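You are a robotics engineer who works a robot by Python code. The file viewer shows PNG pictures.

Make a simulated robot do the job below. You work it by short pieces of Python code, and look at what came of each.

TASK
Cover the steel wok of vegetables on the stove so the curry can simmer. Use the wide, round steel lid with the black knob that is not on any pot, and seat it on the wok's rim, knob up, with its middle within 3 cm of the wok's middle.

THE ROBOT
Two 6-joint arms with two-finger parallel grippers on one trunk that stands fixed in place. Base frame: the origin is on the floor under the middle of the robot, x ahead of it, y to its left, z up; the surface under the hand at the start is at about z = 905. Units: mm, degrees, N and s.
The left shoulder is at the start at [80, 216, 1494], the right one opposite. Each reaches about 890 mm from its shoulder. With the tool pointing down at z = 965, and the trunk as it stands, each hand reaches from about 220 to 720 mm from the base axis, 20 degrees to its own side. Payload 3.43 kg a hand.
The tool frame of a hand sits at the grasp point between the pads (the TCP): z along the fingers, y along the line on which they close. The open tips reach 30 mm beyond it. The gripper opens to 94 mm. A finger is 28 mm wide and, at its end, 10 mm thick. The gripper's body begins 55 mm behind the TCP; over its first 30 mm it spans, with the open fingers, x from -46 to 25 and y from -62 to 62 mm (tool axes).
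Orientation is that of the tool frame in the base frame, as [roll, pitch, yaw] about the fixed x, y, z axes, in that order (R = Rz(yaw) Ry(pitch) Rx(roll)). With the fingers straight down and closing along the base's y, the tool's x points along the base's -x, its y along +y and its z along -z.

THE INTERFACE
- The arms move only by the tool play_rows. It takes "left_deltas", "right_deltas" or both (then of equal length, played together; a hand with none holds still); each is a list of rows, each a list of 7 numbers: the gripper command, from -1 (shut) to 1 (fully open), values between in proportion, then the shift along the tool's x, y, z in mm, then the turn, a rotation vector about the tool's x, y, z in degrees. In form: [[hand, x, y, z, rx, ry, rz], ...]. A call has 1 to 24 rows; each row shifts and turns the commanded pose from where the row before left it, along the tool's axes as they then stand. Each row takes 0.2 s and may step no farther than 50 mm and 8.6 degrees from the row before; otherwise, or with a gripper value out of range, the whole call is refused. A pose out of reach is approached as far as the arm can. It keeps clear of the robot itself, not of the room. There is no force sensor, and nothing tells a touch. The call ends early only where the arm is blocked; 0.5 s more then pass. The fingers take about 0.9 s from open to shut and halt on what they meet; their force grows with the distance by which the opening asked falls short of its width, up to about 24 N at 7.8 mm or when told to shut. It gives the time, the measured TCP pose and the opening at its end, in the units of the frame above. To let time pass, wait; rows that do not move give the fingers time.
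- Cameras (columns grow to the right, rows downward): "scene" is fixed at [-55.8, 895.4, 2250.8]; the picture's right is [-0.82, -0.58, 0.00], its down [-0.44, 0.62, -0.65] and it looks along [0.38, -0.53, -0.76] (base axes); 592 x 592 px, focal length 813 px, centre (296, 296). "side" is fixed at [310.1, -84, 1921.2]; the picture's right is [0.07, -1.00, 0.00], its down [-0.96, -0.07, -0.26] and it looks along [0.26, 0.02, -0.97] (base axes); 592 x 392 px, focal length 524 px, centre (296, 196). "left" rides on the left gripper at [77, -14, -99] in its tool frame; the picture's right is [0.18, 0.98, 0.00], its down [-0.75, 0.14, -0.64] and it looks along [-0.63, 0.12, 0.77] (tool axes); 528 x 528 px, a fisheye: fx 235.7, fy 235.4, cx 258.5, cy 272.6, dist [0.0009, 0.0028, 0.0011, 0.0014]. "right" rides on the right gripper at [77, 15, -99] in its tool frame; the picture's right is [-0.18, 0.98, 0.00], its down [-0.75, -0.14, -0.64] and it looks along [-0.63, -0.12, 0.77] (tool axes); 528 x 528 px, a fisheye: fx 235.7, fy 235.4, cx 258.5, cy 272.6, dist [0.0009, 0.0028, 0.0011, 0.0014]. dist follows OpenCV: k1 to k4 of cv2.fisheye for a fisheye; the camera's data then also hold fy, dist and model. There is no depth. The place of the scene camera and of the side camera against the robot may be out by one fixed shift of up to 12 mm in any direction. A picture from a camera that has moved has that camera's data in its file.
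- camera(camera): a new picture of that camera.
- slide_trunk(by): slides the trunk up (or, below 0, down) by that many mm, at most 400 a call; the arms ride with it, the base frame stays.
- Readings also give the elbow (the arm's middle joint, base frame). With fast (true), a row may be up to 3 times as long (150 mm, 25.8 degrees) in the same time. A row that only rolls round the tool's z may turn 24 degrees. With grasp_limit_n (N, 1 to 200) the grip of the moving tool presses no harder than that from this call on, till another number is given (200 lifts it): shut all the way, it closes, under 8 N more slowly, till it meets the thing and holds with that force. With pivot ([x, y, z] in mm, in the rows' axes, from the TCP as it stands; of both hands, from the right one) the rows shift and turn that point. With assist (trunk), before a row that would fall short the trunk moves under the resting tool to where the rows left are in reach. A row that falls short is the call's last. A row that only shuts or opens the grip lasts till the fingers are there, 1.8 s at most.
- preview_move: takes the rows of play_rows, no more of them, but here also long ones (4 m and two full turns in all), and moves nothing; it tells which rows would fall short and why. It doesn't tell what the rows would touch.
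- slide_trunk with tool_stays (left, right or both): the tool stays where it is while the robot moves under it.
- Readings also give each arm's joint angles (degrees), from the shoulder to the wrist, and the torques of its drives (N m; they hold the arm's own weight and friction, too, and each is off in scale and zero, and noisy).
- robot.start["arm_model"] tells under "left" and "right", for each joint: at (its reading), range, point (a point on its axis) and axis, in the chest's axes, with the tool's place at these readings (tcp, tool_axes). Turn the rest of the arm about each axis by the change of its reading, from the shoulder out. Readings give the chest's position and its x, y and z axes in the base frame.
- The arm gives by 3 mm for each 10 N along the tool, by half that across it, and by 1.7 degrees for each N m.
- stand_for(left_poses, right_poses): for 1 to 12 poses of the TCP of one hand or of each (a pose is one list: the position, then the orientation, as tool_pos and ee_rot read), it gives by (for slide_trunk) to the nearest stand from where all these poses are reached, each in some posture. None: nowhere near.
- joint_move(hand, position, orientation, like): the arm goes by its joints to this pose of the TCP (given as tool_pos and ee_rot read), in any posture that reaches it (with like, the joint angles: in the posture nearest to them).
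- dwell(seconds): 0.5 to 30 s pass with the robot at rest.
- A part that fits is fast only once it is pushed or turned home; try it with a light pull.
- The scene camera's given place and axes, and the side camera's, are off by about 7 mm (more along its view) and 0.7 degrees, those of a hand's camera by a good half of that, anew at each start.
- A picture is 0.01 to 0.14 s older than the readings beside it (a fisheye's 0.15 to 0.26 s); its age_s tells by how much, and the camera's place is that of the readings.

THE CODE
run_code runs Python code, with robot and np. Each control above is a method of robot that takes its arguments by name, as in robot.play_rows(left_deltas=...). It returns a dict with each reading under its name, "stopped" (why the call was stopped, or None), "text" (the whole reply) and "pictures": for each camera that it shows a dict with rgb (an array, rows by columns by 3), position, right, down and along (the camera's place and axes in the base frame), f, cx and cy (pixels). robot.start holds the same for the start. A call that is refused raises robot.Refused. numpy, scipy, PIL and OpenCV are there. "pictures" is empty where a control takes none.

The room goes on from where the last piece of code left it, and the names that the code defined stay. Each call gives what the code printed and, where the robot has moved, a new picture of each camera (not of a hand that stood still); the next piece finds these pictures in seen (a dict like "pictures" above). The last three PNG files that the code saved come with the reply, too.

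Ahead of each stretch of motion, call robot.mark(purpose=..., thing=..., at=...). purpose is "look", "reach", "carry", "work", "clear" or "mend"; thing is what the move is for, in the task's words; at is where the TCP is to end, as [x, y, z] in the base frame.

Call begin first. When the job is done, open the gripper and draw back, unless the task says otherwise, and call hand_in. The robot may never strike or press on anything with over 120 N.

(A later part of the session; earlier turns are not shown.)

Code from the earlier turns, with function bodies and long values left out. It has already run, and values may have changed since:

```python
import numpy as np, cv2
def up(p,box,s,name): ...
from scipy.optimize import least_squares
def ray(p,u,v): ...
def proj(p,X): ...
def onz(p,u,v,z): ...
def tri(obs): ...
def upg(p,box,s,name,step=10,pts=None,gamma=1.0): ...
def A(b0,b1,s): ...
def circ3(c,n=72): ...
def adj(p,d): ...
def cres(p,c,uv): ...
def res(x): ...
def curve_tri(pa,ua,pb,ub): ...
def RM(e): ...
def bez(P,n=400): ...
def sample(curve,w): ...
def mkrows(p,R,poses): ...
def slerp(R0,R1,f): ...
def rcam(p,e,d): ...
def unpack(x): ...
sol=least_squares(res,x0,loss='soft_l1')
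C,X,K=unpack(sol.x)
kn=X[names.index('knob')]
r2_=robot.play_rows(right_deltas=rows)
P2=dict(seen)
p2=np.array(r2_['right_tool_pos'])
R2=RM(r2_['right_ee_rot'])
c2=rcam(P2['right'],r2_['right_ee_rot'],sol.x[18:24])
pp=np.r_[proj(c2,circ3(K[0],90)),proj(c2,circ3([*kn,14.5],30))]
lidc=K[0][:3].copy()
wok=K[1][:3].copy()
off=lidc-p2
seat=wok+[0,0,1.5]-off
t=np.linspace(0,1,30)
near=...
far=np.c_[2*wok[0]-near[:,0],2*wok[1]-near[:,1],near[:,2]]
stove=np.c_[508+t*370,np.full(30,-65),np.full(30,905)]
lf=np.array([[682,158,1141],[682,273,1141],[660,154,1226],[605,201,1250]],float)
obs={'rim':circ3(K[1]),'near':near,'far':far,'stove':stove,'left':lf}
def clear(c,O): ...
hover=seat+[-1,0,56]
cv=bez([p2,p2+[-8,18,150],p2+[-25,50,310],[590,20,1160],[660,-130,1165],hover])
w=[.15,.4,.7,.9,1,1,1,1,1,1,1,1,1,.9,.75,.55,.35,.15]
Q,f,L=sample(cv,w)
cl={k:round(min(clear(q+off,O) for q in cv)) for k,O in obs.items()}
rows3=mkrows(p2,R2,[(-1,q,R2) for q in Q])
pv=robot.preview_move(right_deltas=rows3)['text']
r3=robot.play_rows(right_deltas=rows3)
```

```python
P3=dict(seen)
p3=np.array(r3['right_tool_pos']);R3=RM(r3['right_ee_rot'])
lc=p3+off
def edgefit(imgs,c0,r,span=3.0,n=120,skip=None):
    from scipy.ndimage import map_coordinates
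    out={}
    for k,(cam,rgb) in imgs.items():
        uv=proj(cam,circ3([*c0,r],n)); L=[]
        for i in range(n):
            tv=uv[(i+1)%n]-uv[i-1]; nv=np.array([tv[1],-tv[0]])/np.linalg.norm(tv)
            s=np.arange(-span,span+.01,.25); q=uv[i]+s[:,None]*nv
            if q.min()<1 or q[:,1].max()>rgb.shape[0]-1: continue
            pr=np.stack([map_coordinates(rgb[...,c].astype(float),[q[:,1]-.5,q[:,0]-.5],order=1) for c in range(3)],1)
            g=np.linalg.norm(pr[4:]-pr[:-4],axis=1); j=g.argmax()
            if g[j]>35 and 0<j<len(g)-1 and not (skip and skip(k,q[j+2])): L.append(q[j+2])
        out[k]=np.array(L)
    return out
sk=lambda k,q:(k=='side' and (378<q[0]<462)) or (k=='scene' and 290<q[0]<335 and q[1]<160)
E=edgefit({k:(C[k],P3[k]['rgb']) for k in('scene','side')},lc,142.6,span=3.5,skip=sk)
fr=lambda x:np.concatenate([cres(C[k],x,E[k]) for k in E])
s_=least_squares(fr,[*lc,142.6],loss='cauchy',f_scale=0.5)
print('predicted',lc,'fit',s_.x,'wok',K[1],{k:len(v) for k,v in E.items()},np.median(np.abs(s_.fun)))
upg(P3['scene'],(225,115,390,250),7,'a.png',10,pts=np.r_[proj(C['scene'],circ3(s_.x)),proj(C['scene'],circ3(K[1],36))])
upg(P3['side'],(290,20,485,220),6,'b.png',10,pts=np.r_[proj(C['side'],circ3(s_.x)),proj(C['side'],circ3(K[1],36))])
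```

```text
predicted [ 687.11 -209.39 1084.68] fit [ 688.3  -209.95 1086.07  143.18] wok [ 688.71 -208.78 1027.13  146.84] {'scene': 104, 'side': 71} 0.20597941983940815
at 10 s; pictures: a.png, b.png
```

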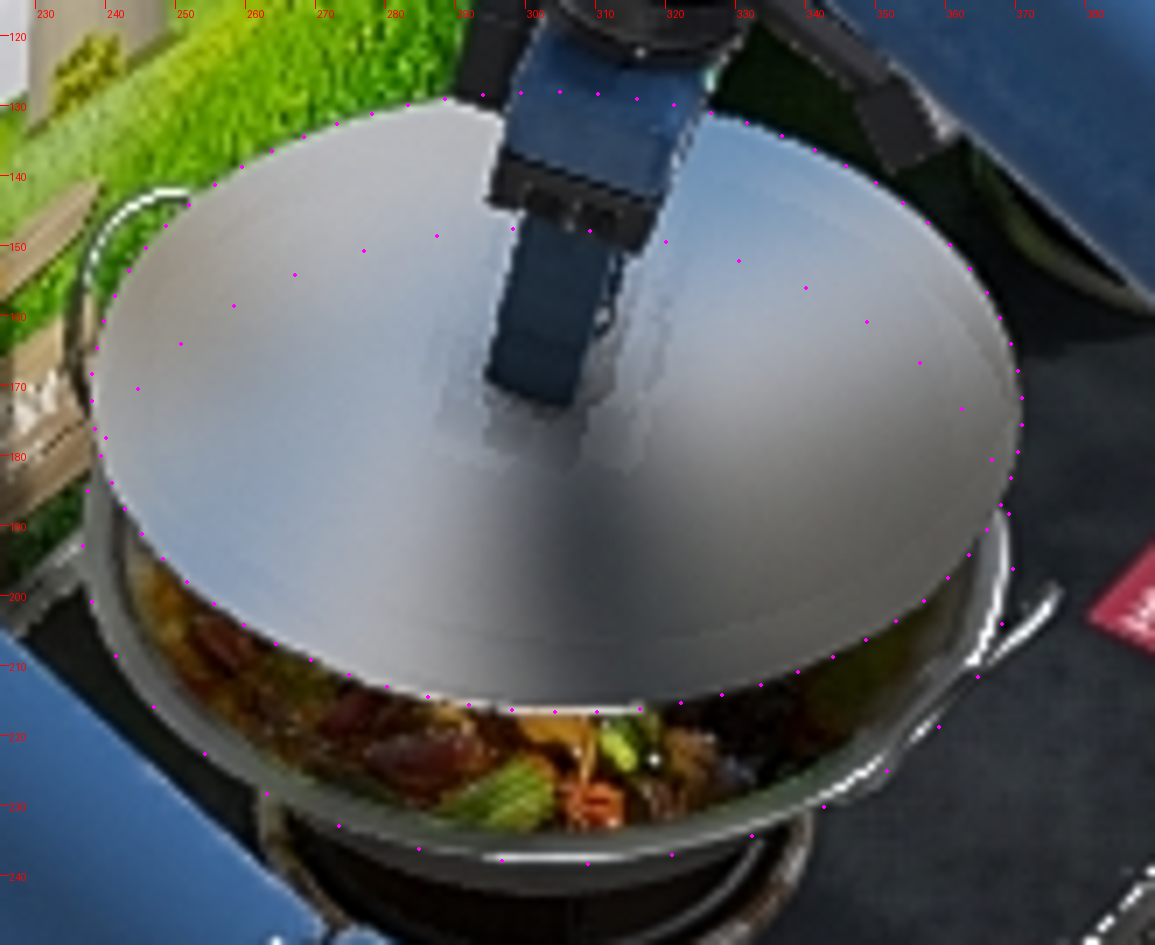

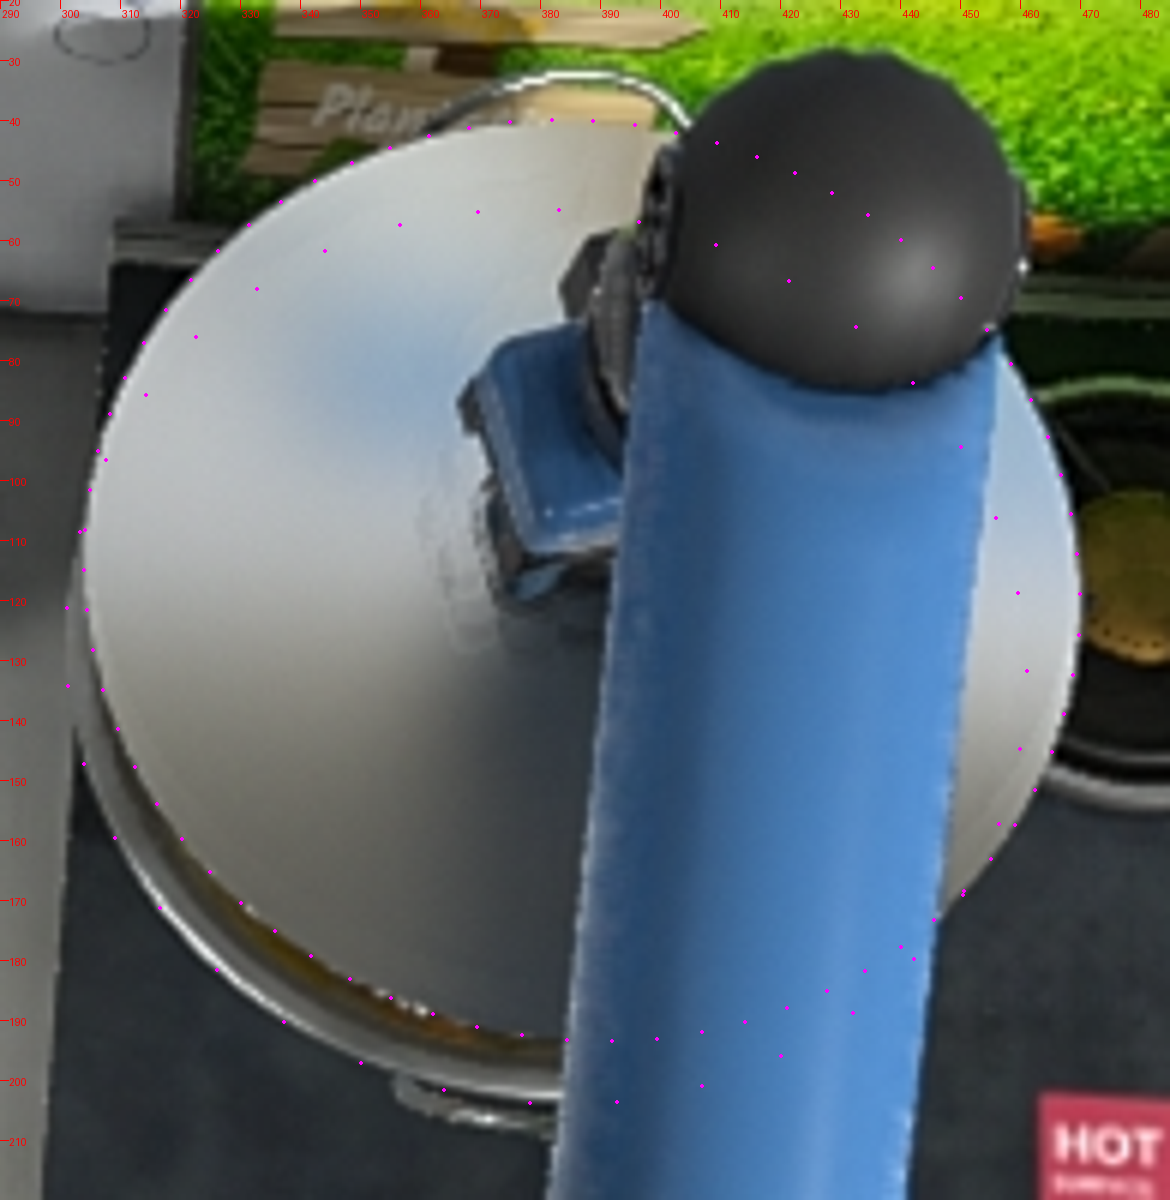

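```python
tgt=p3+[0.4,1.1,-57]
w=np.array([8,14,14,10,6,3.2,1.8]);f=np.cumsum(w)/w.sum()
rows4=mkrows(p3,R3,[(-1,p3+(tgt-p3)*fi,R3) for fi in f])
robot.mark(purpose="carry",thing="the steel lid, onto the wok's rim",at=[float(v) for v in tgt])
r4=robot.play_rows(right_deltas=rows4)
print(tgt);print(r4['text'])
```

```text
[ 687.1 -209.7 1074.6]
time: 11.5
left_tool_pos: [682.4, 215.6, 1170.9]
left_ee_rot: [-180.0, -0.1, -180.0]
left_opening: 94.1
left_joint angles: [0.0, 48.6, 0.0, 65.1, 0.0, -113.8, 0.0]
left_joint torques: [0.85, 23.17, 0.82, 7.38, 0.01, 0.18, -0.11]
left_elbow: [375.1, 216.9, 1281.1]
right_tool_pos: [685.7, -210.1, 1077.1]
right_ee_rot: [-179.8, 10.1, -160.1]
right_opening: 32.9
right_joint angles: [0.6, 38.5, 0.0, 66.4, 3.4, -95.3, -19.8]
right_joint torques: [1.17, 20.28, -1.34, 7.96, 0.33, 0.1, 0.04]
right_elbow: [330.8, -218.6, 1232.5]
right joints allow a turn about the tool's z of: [190.0, -150.0]
trunk travel left (down, up): [-825.0, 15.0]
chest position: [0.9, 0.7, 1494.3]
chest axes: [[1.0, -0.0001, -0.0006], [0.0001, 1.0, 0.0], [0.0006, 0.0, 1.0]]
at 12 s; pictures: scene, right, side
```

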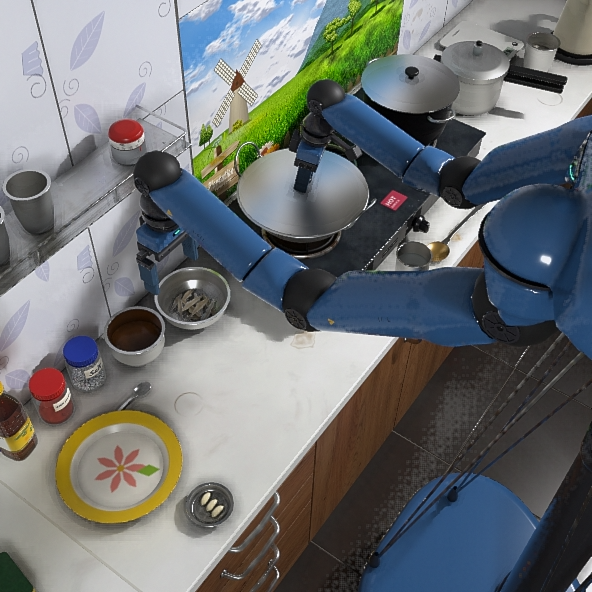

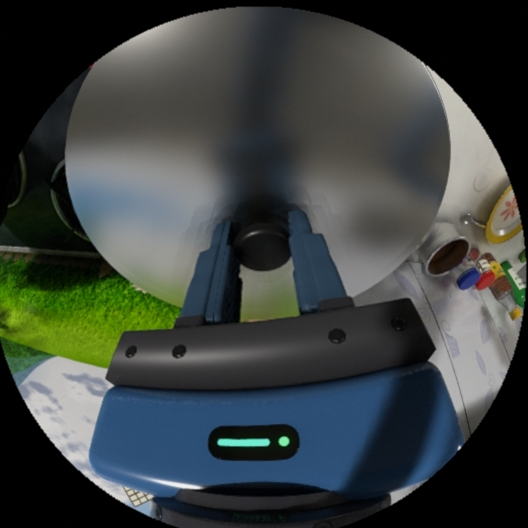

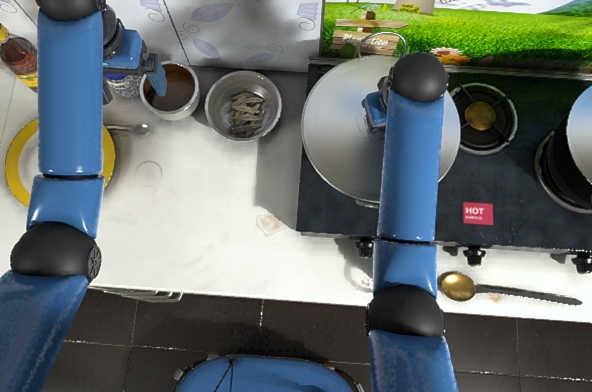

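```python
P4=dict(seen)
upg(P4['scene'],(225,125,390,260),7,'a.png',10)
upg(P4['side'],(290,20,485,220),6,'b.png',10)
```

```text
at 12 s; pictures: a.png, b.png
```

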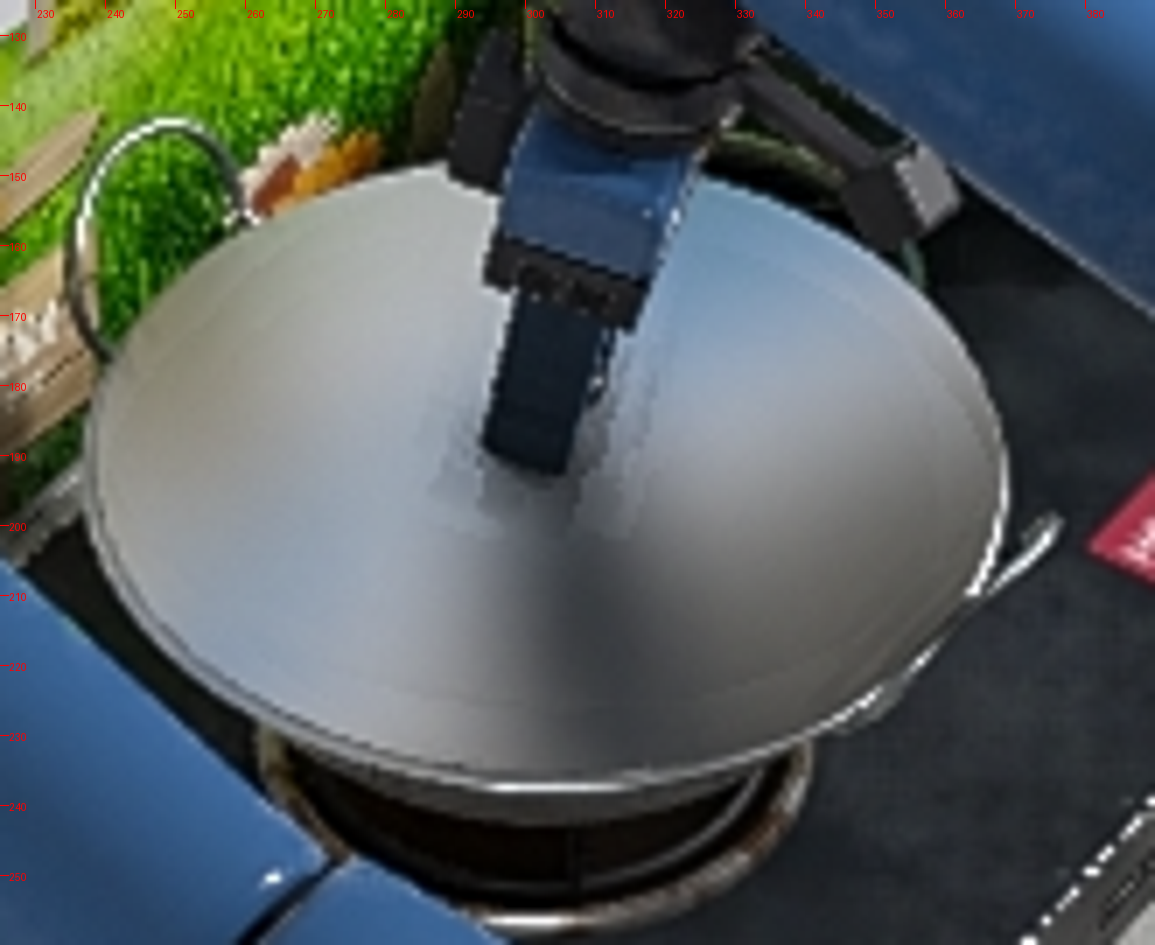

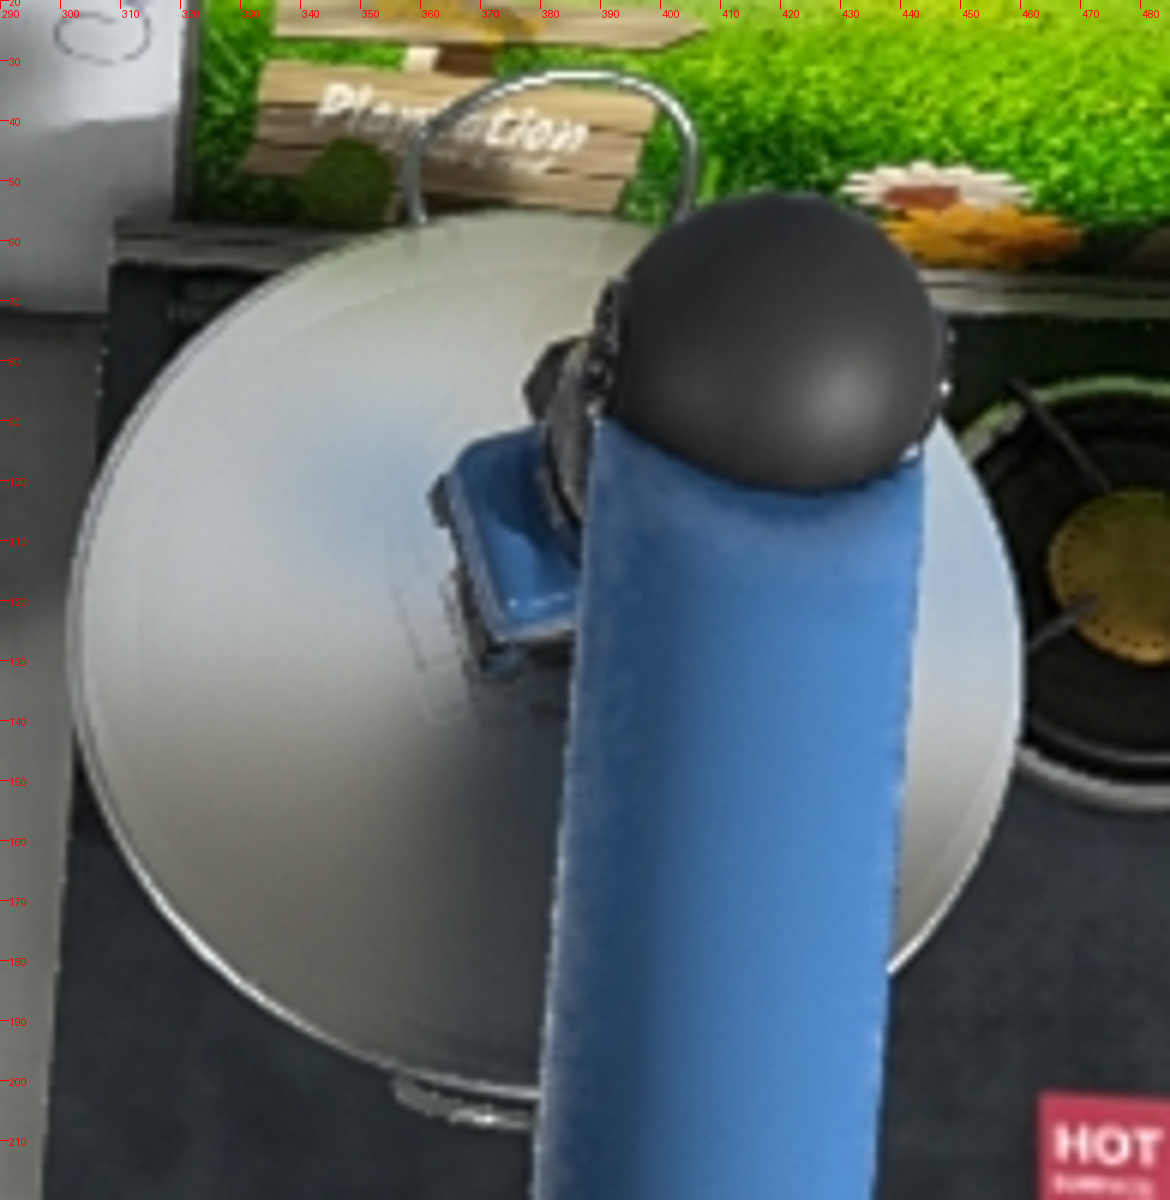

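```python
p4=np.array(r4['right_tool_pos']);R4=RM(r4['right_ee_rot'])
rows5=[[0.4,0,0,0,0,0,0]]+[[g,0,0,-d,0,0,0] for g,d in zip([.5,.7,.9,1,1,1],[10,22,30,28,18,7])]
pv=robot.preview_move(right_deltas=rows5)['text'];print(pv)
end=p4+R4.apply([0,0,-115])
if pv.startswith('every row'):
    robot.mark(purpose="clear",thing="the steel lid on the wok",at=[float(v) for v in end])
    r5=robot.play_rows(right_deltas=rows5)
    print(r5['text'])
```

```text
every row is in reach
time: 14.5
left_tool_pos: [682.1, 215.6, 1171.0]
left_ee_rot: [-180.0, 0.0, -180.0]
left_opening: 94.1
left_joint angles: [0.0, 48.6, 0.0, 65.2, 0.0, -113.8, 0.0]
left_joint torques: [-0.11, 23.8, 0.21, 7.27, 0.0, 0.06, -0.02]
left_elbow: [375.1, 216.9, 1281.1]
right_tool_pos: [665.1, -217.1, 1188.4]
right_ee_rot: [-179.9, 10.1, -160.1]
right_opening: 93.5
right_joint angles: [1.4, 41.2, 0.0, 82.5, 3.9, -114.1, -19.4]
right_joint torques: [1.28, 20.55, -1.66, 7.27, 0.1, 0.24, 0.07]
right_elbow: [343.0, -221.9, 1245.1]
right joints allow a turn about the tool's z of: [190.0, -150.0]
trunk travel left (down, up): [-825.0, 15.0]
chest position: [0.5, 0.8, 1494.2]
chest axes: [[1.0, 0.0, -0.0004], [0.0, 1.0, 0.0], [0.0004, 0.0, 1.0]]
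at 15 s; pictures: scene, right, side
```

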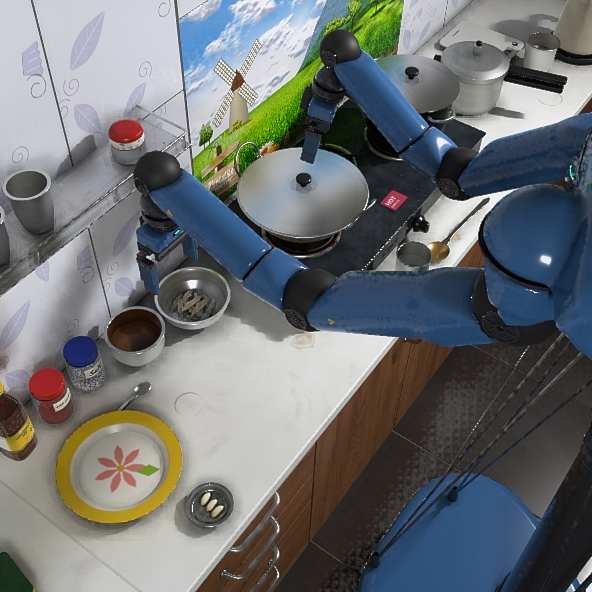

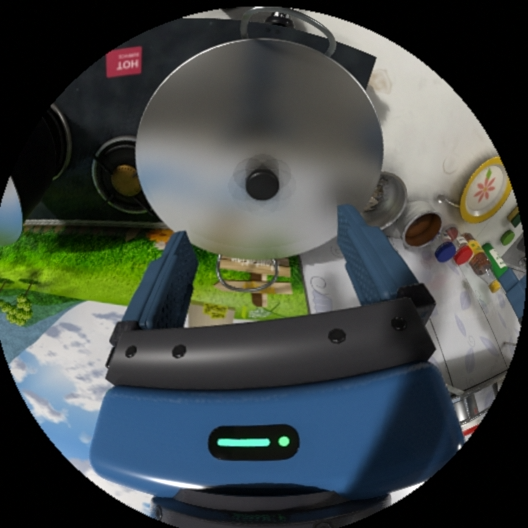

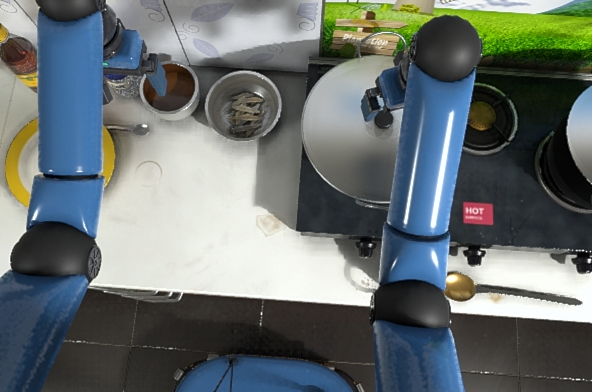

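```python
P5=dict(seen)
c5=rcam(P5['right'],r5['right_ee_rot'],sol.x[18:24])
Xk,e=tri([(C['scene'],303.8,178.6),(c5,262.3,185.3),(C['side'],384,119)])
print(Xk,e,'offset',np.linalg.norm(Xk[:2]-wok[:2]))
upg(P5['scene'],(225,125,390,260),7,'a.png',10,pts=proj(C['scene'],circ3(K[1],36)))
upg(P5['right'],(120,0,400,300),4,'b.png',20,pts=proj(c5,circ3(K[1],36)))
```

```text
[ 688.21 -208.82 1062.23] [array([0.2, 0.2]), array([-0.2,  0.7]), array([-0.1,  0.2])] offset 0.49791250018258715
at 15 s; pictures: a.png, b.png
```

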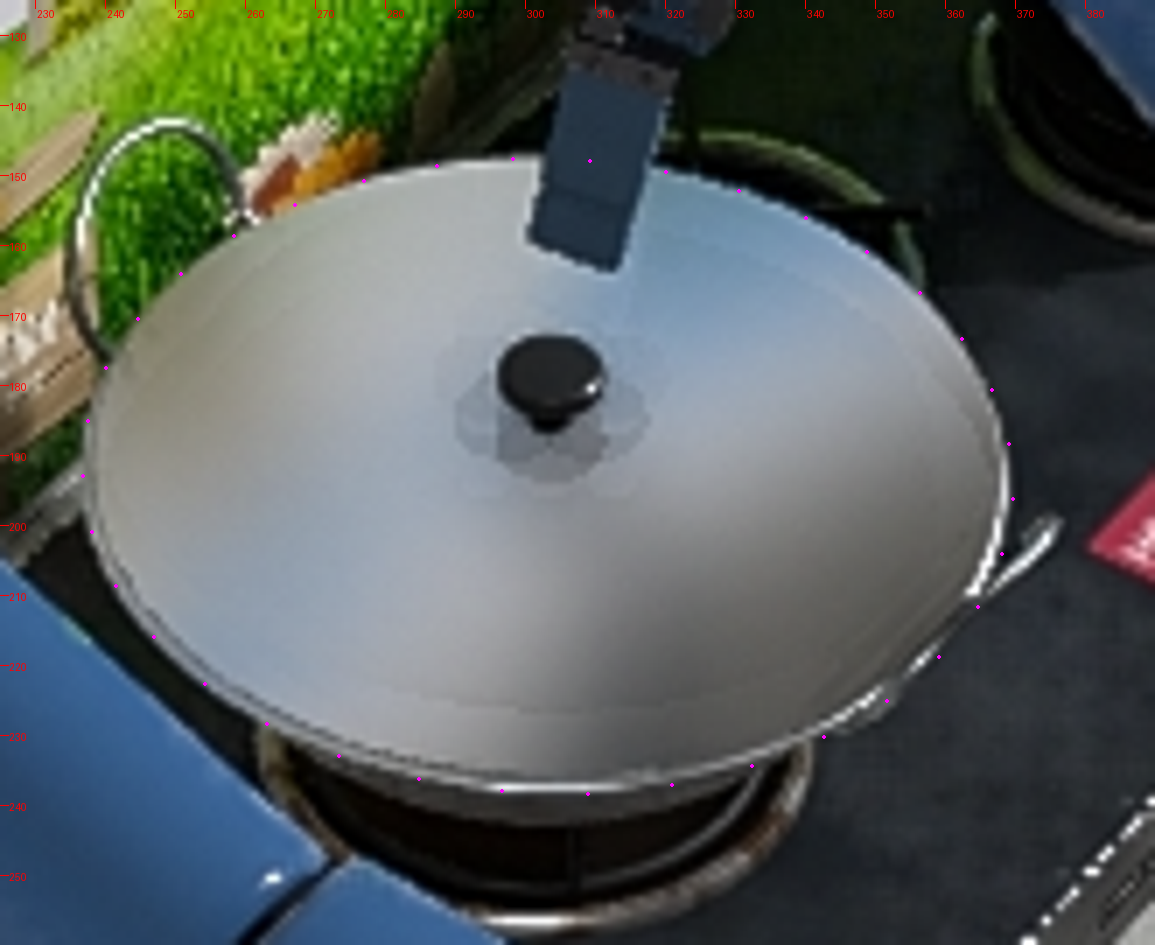

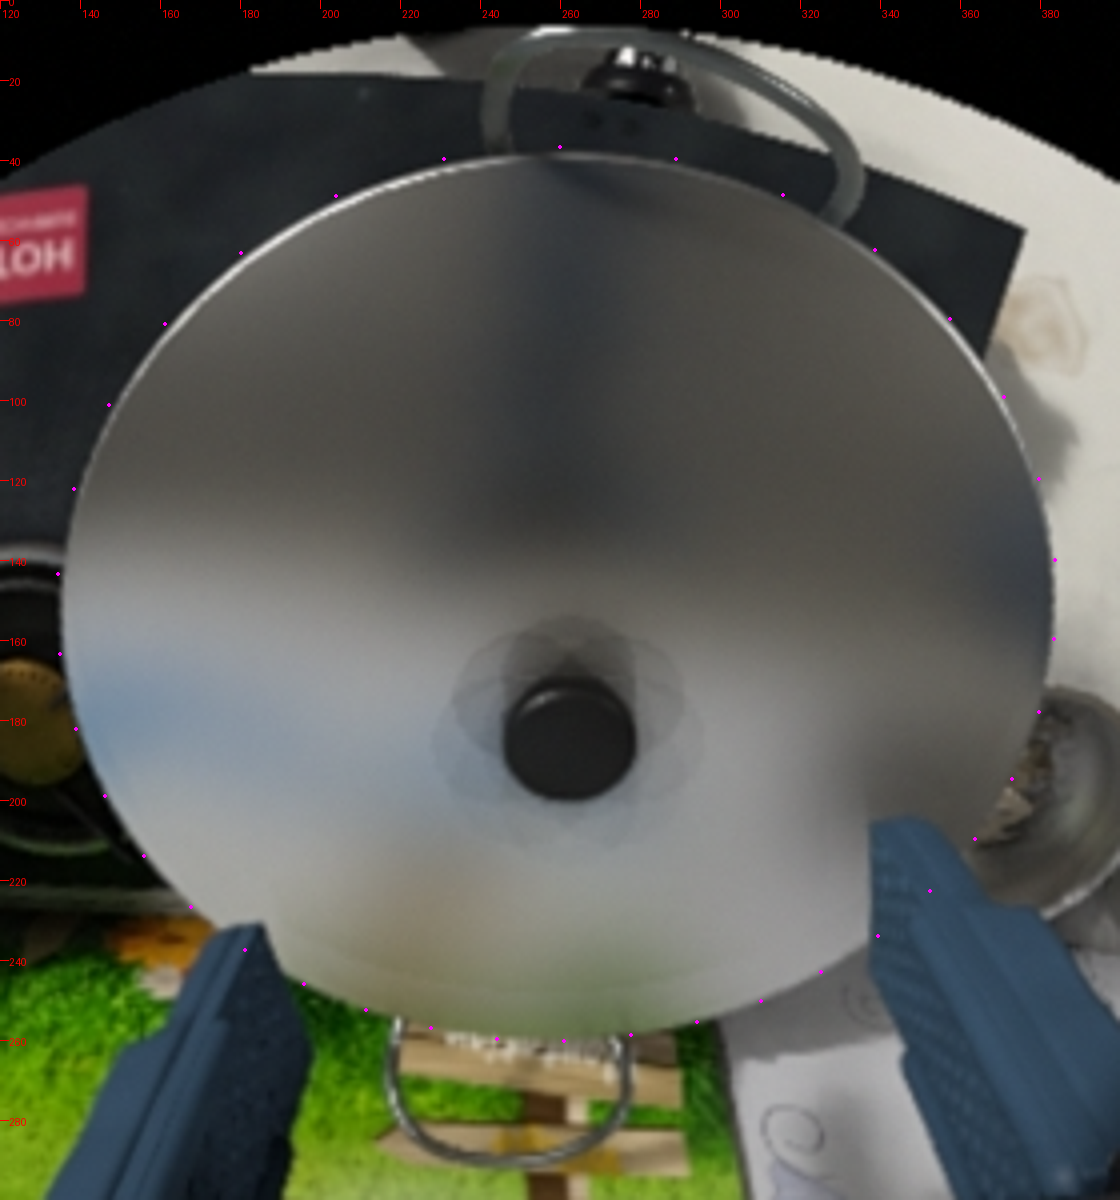

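Request:
hand_in()

```text
Handed in.
```

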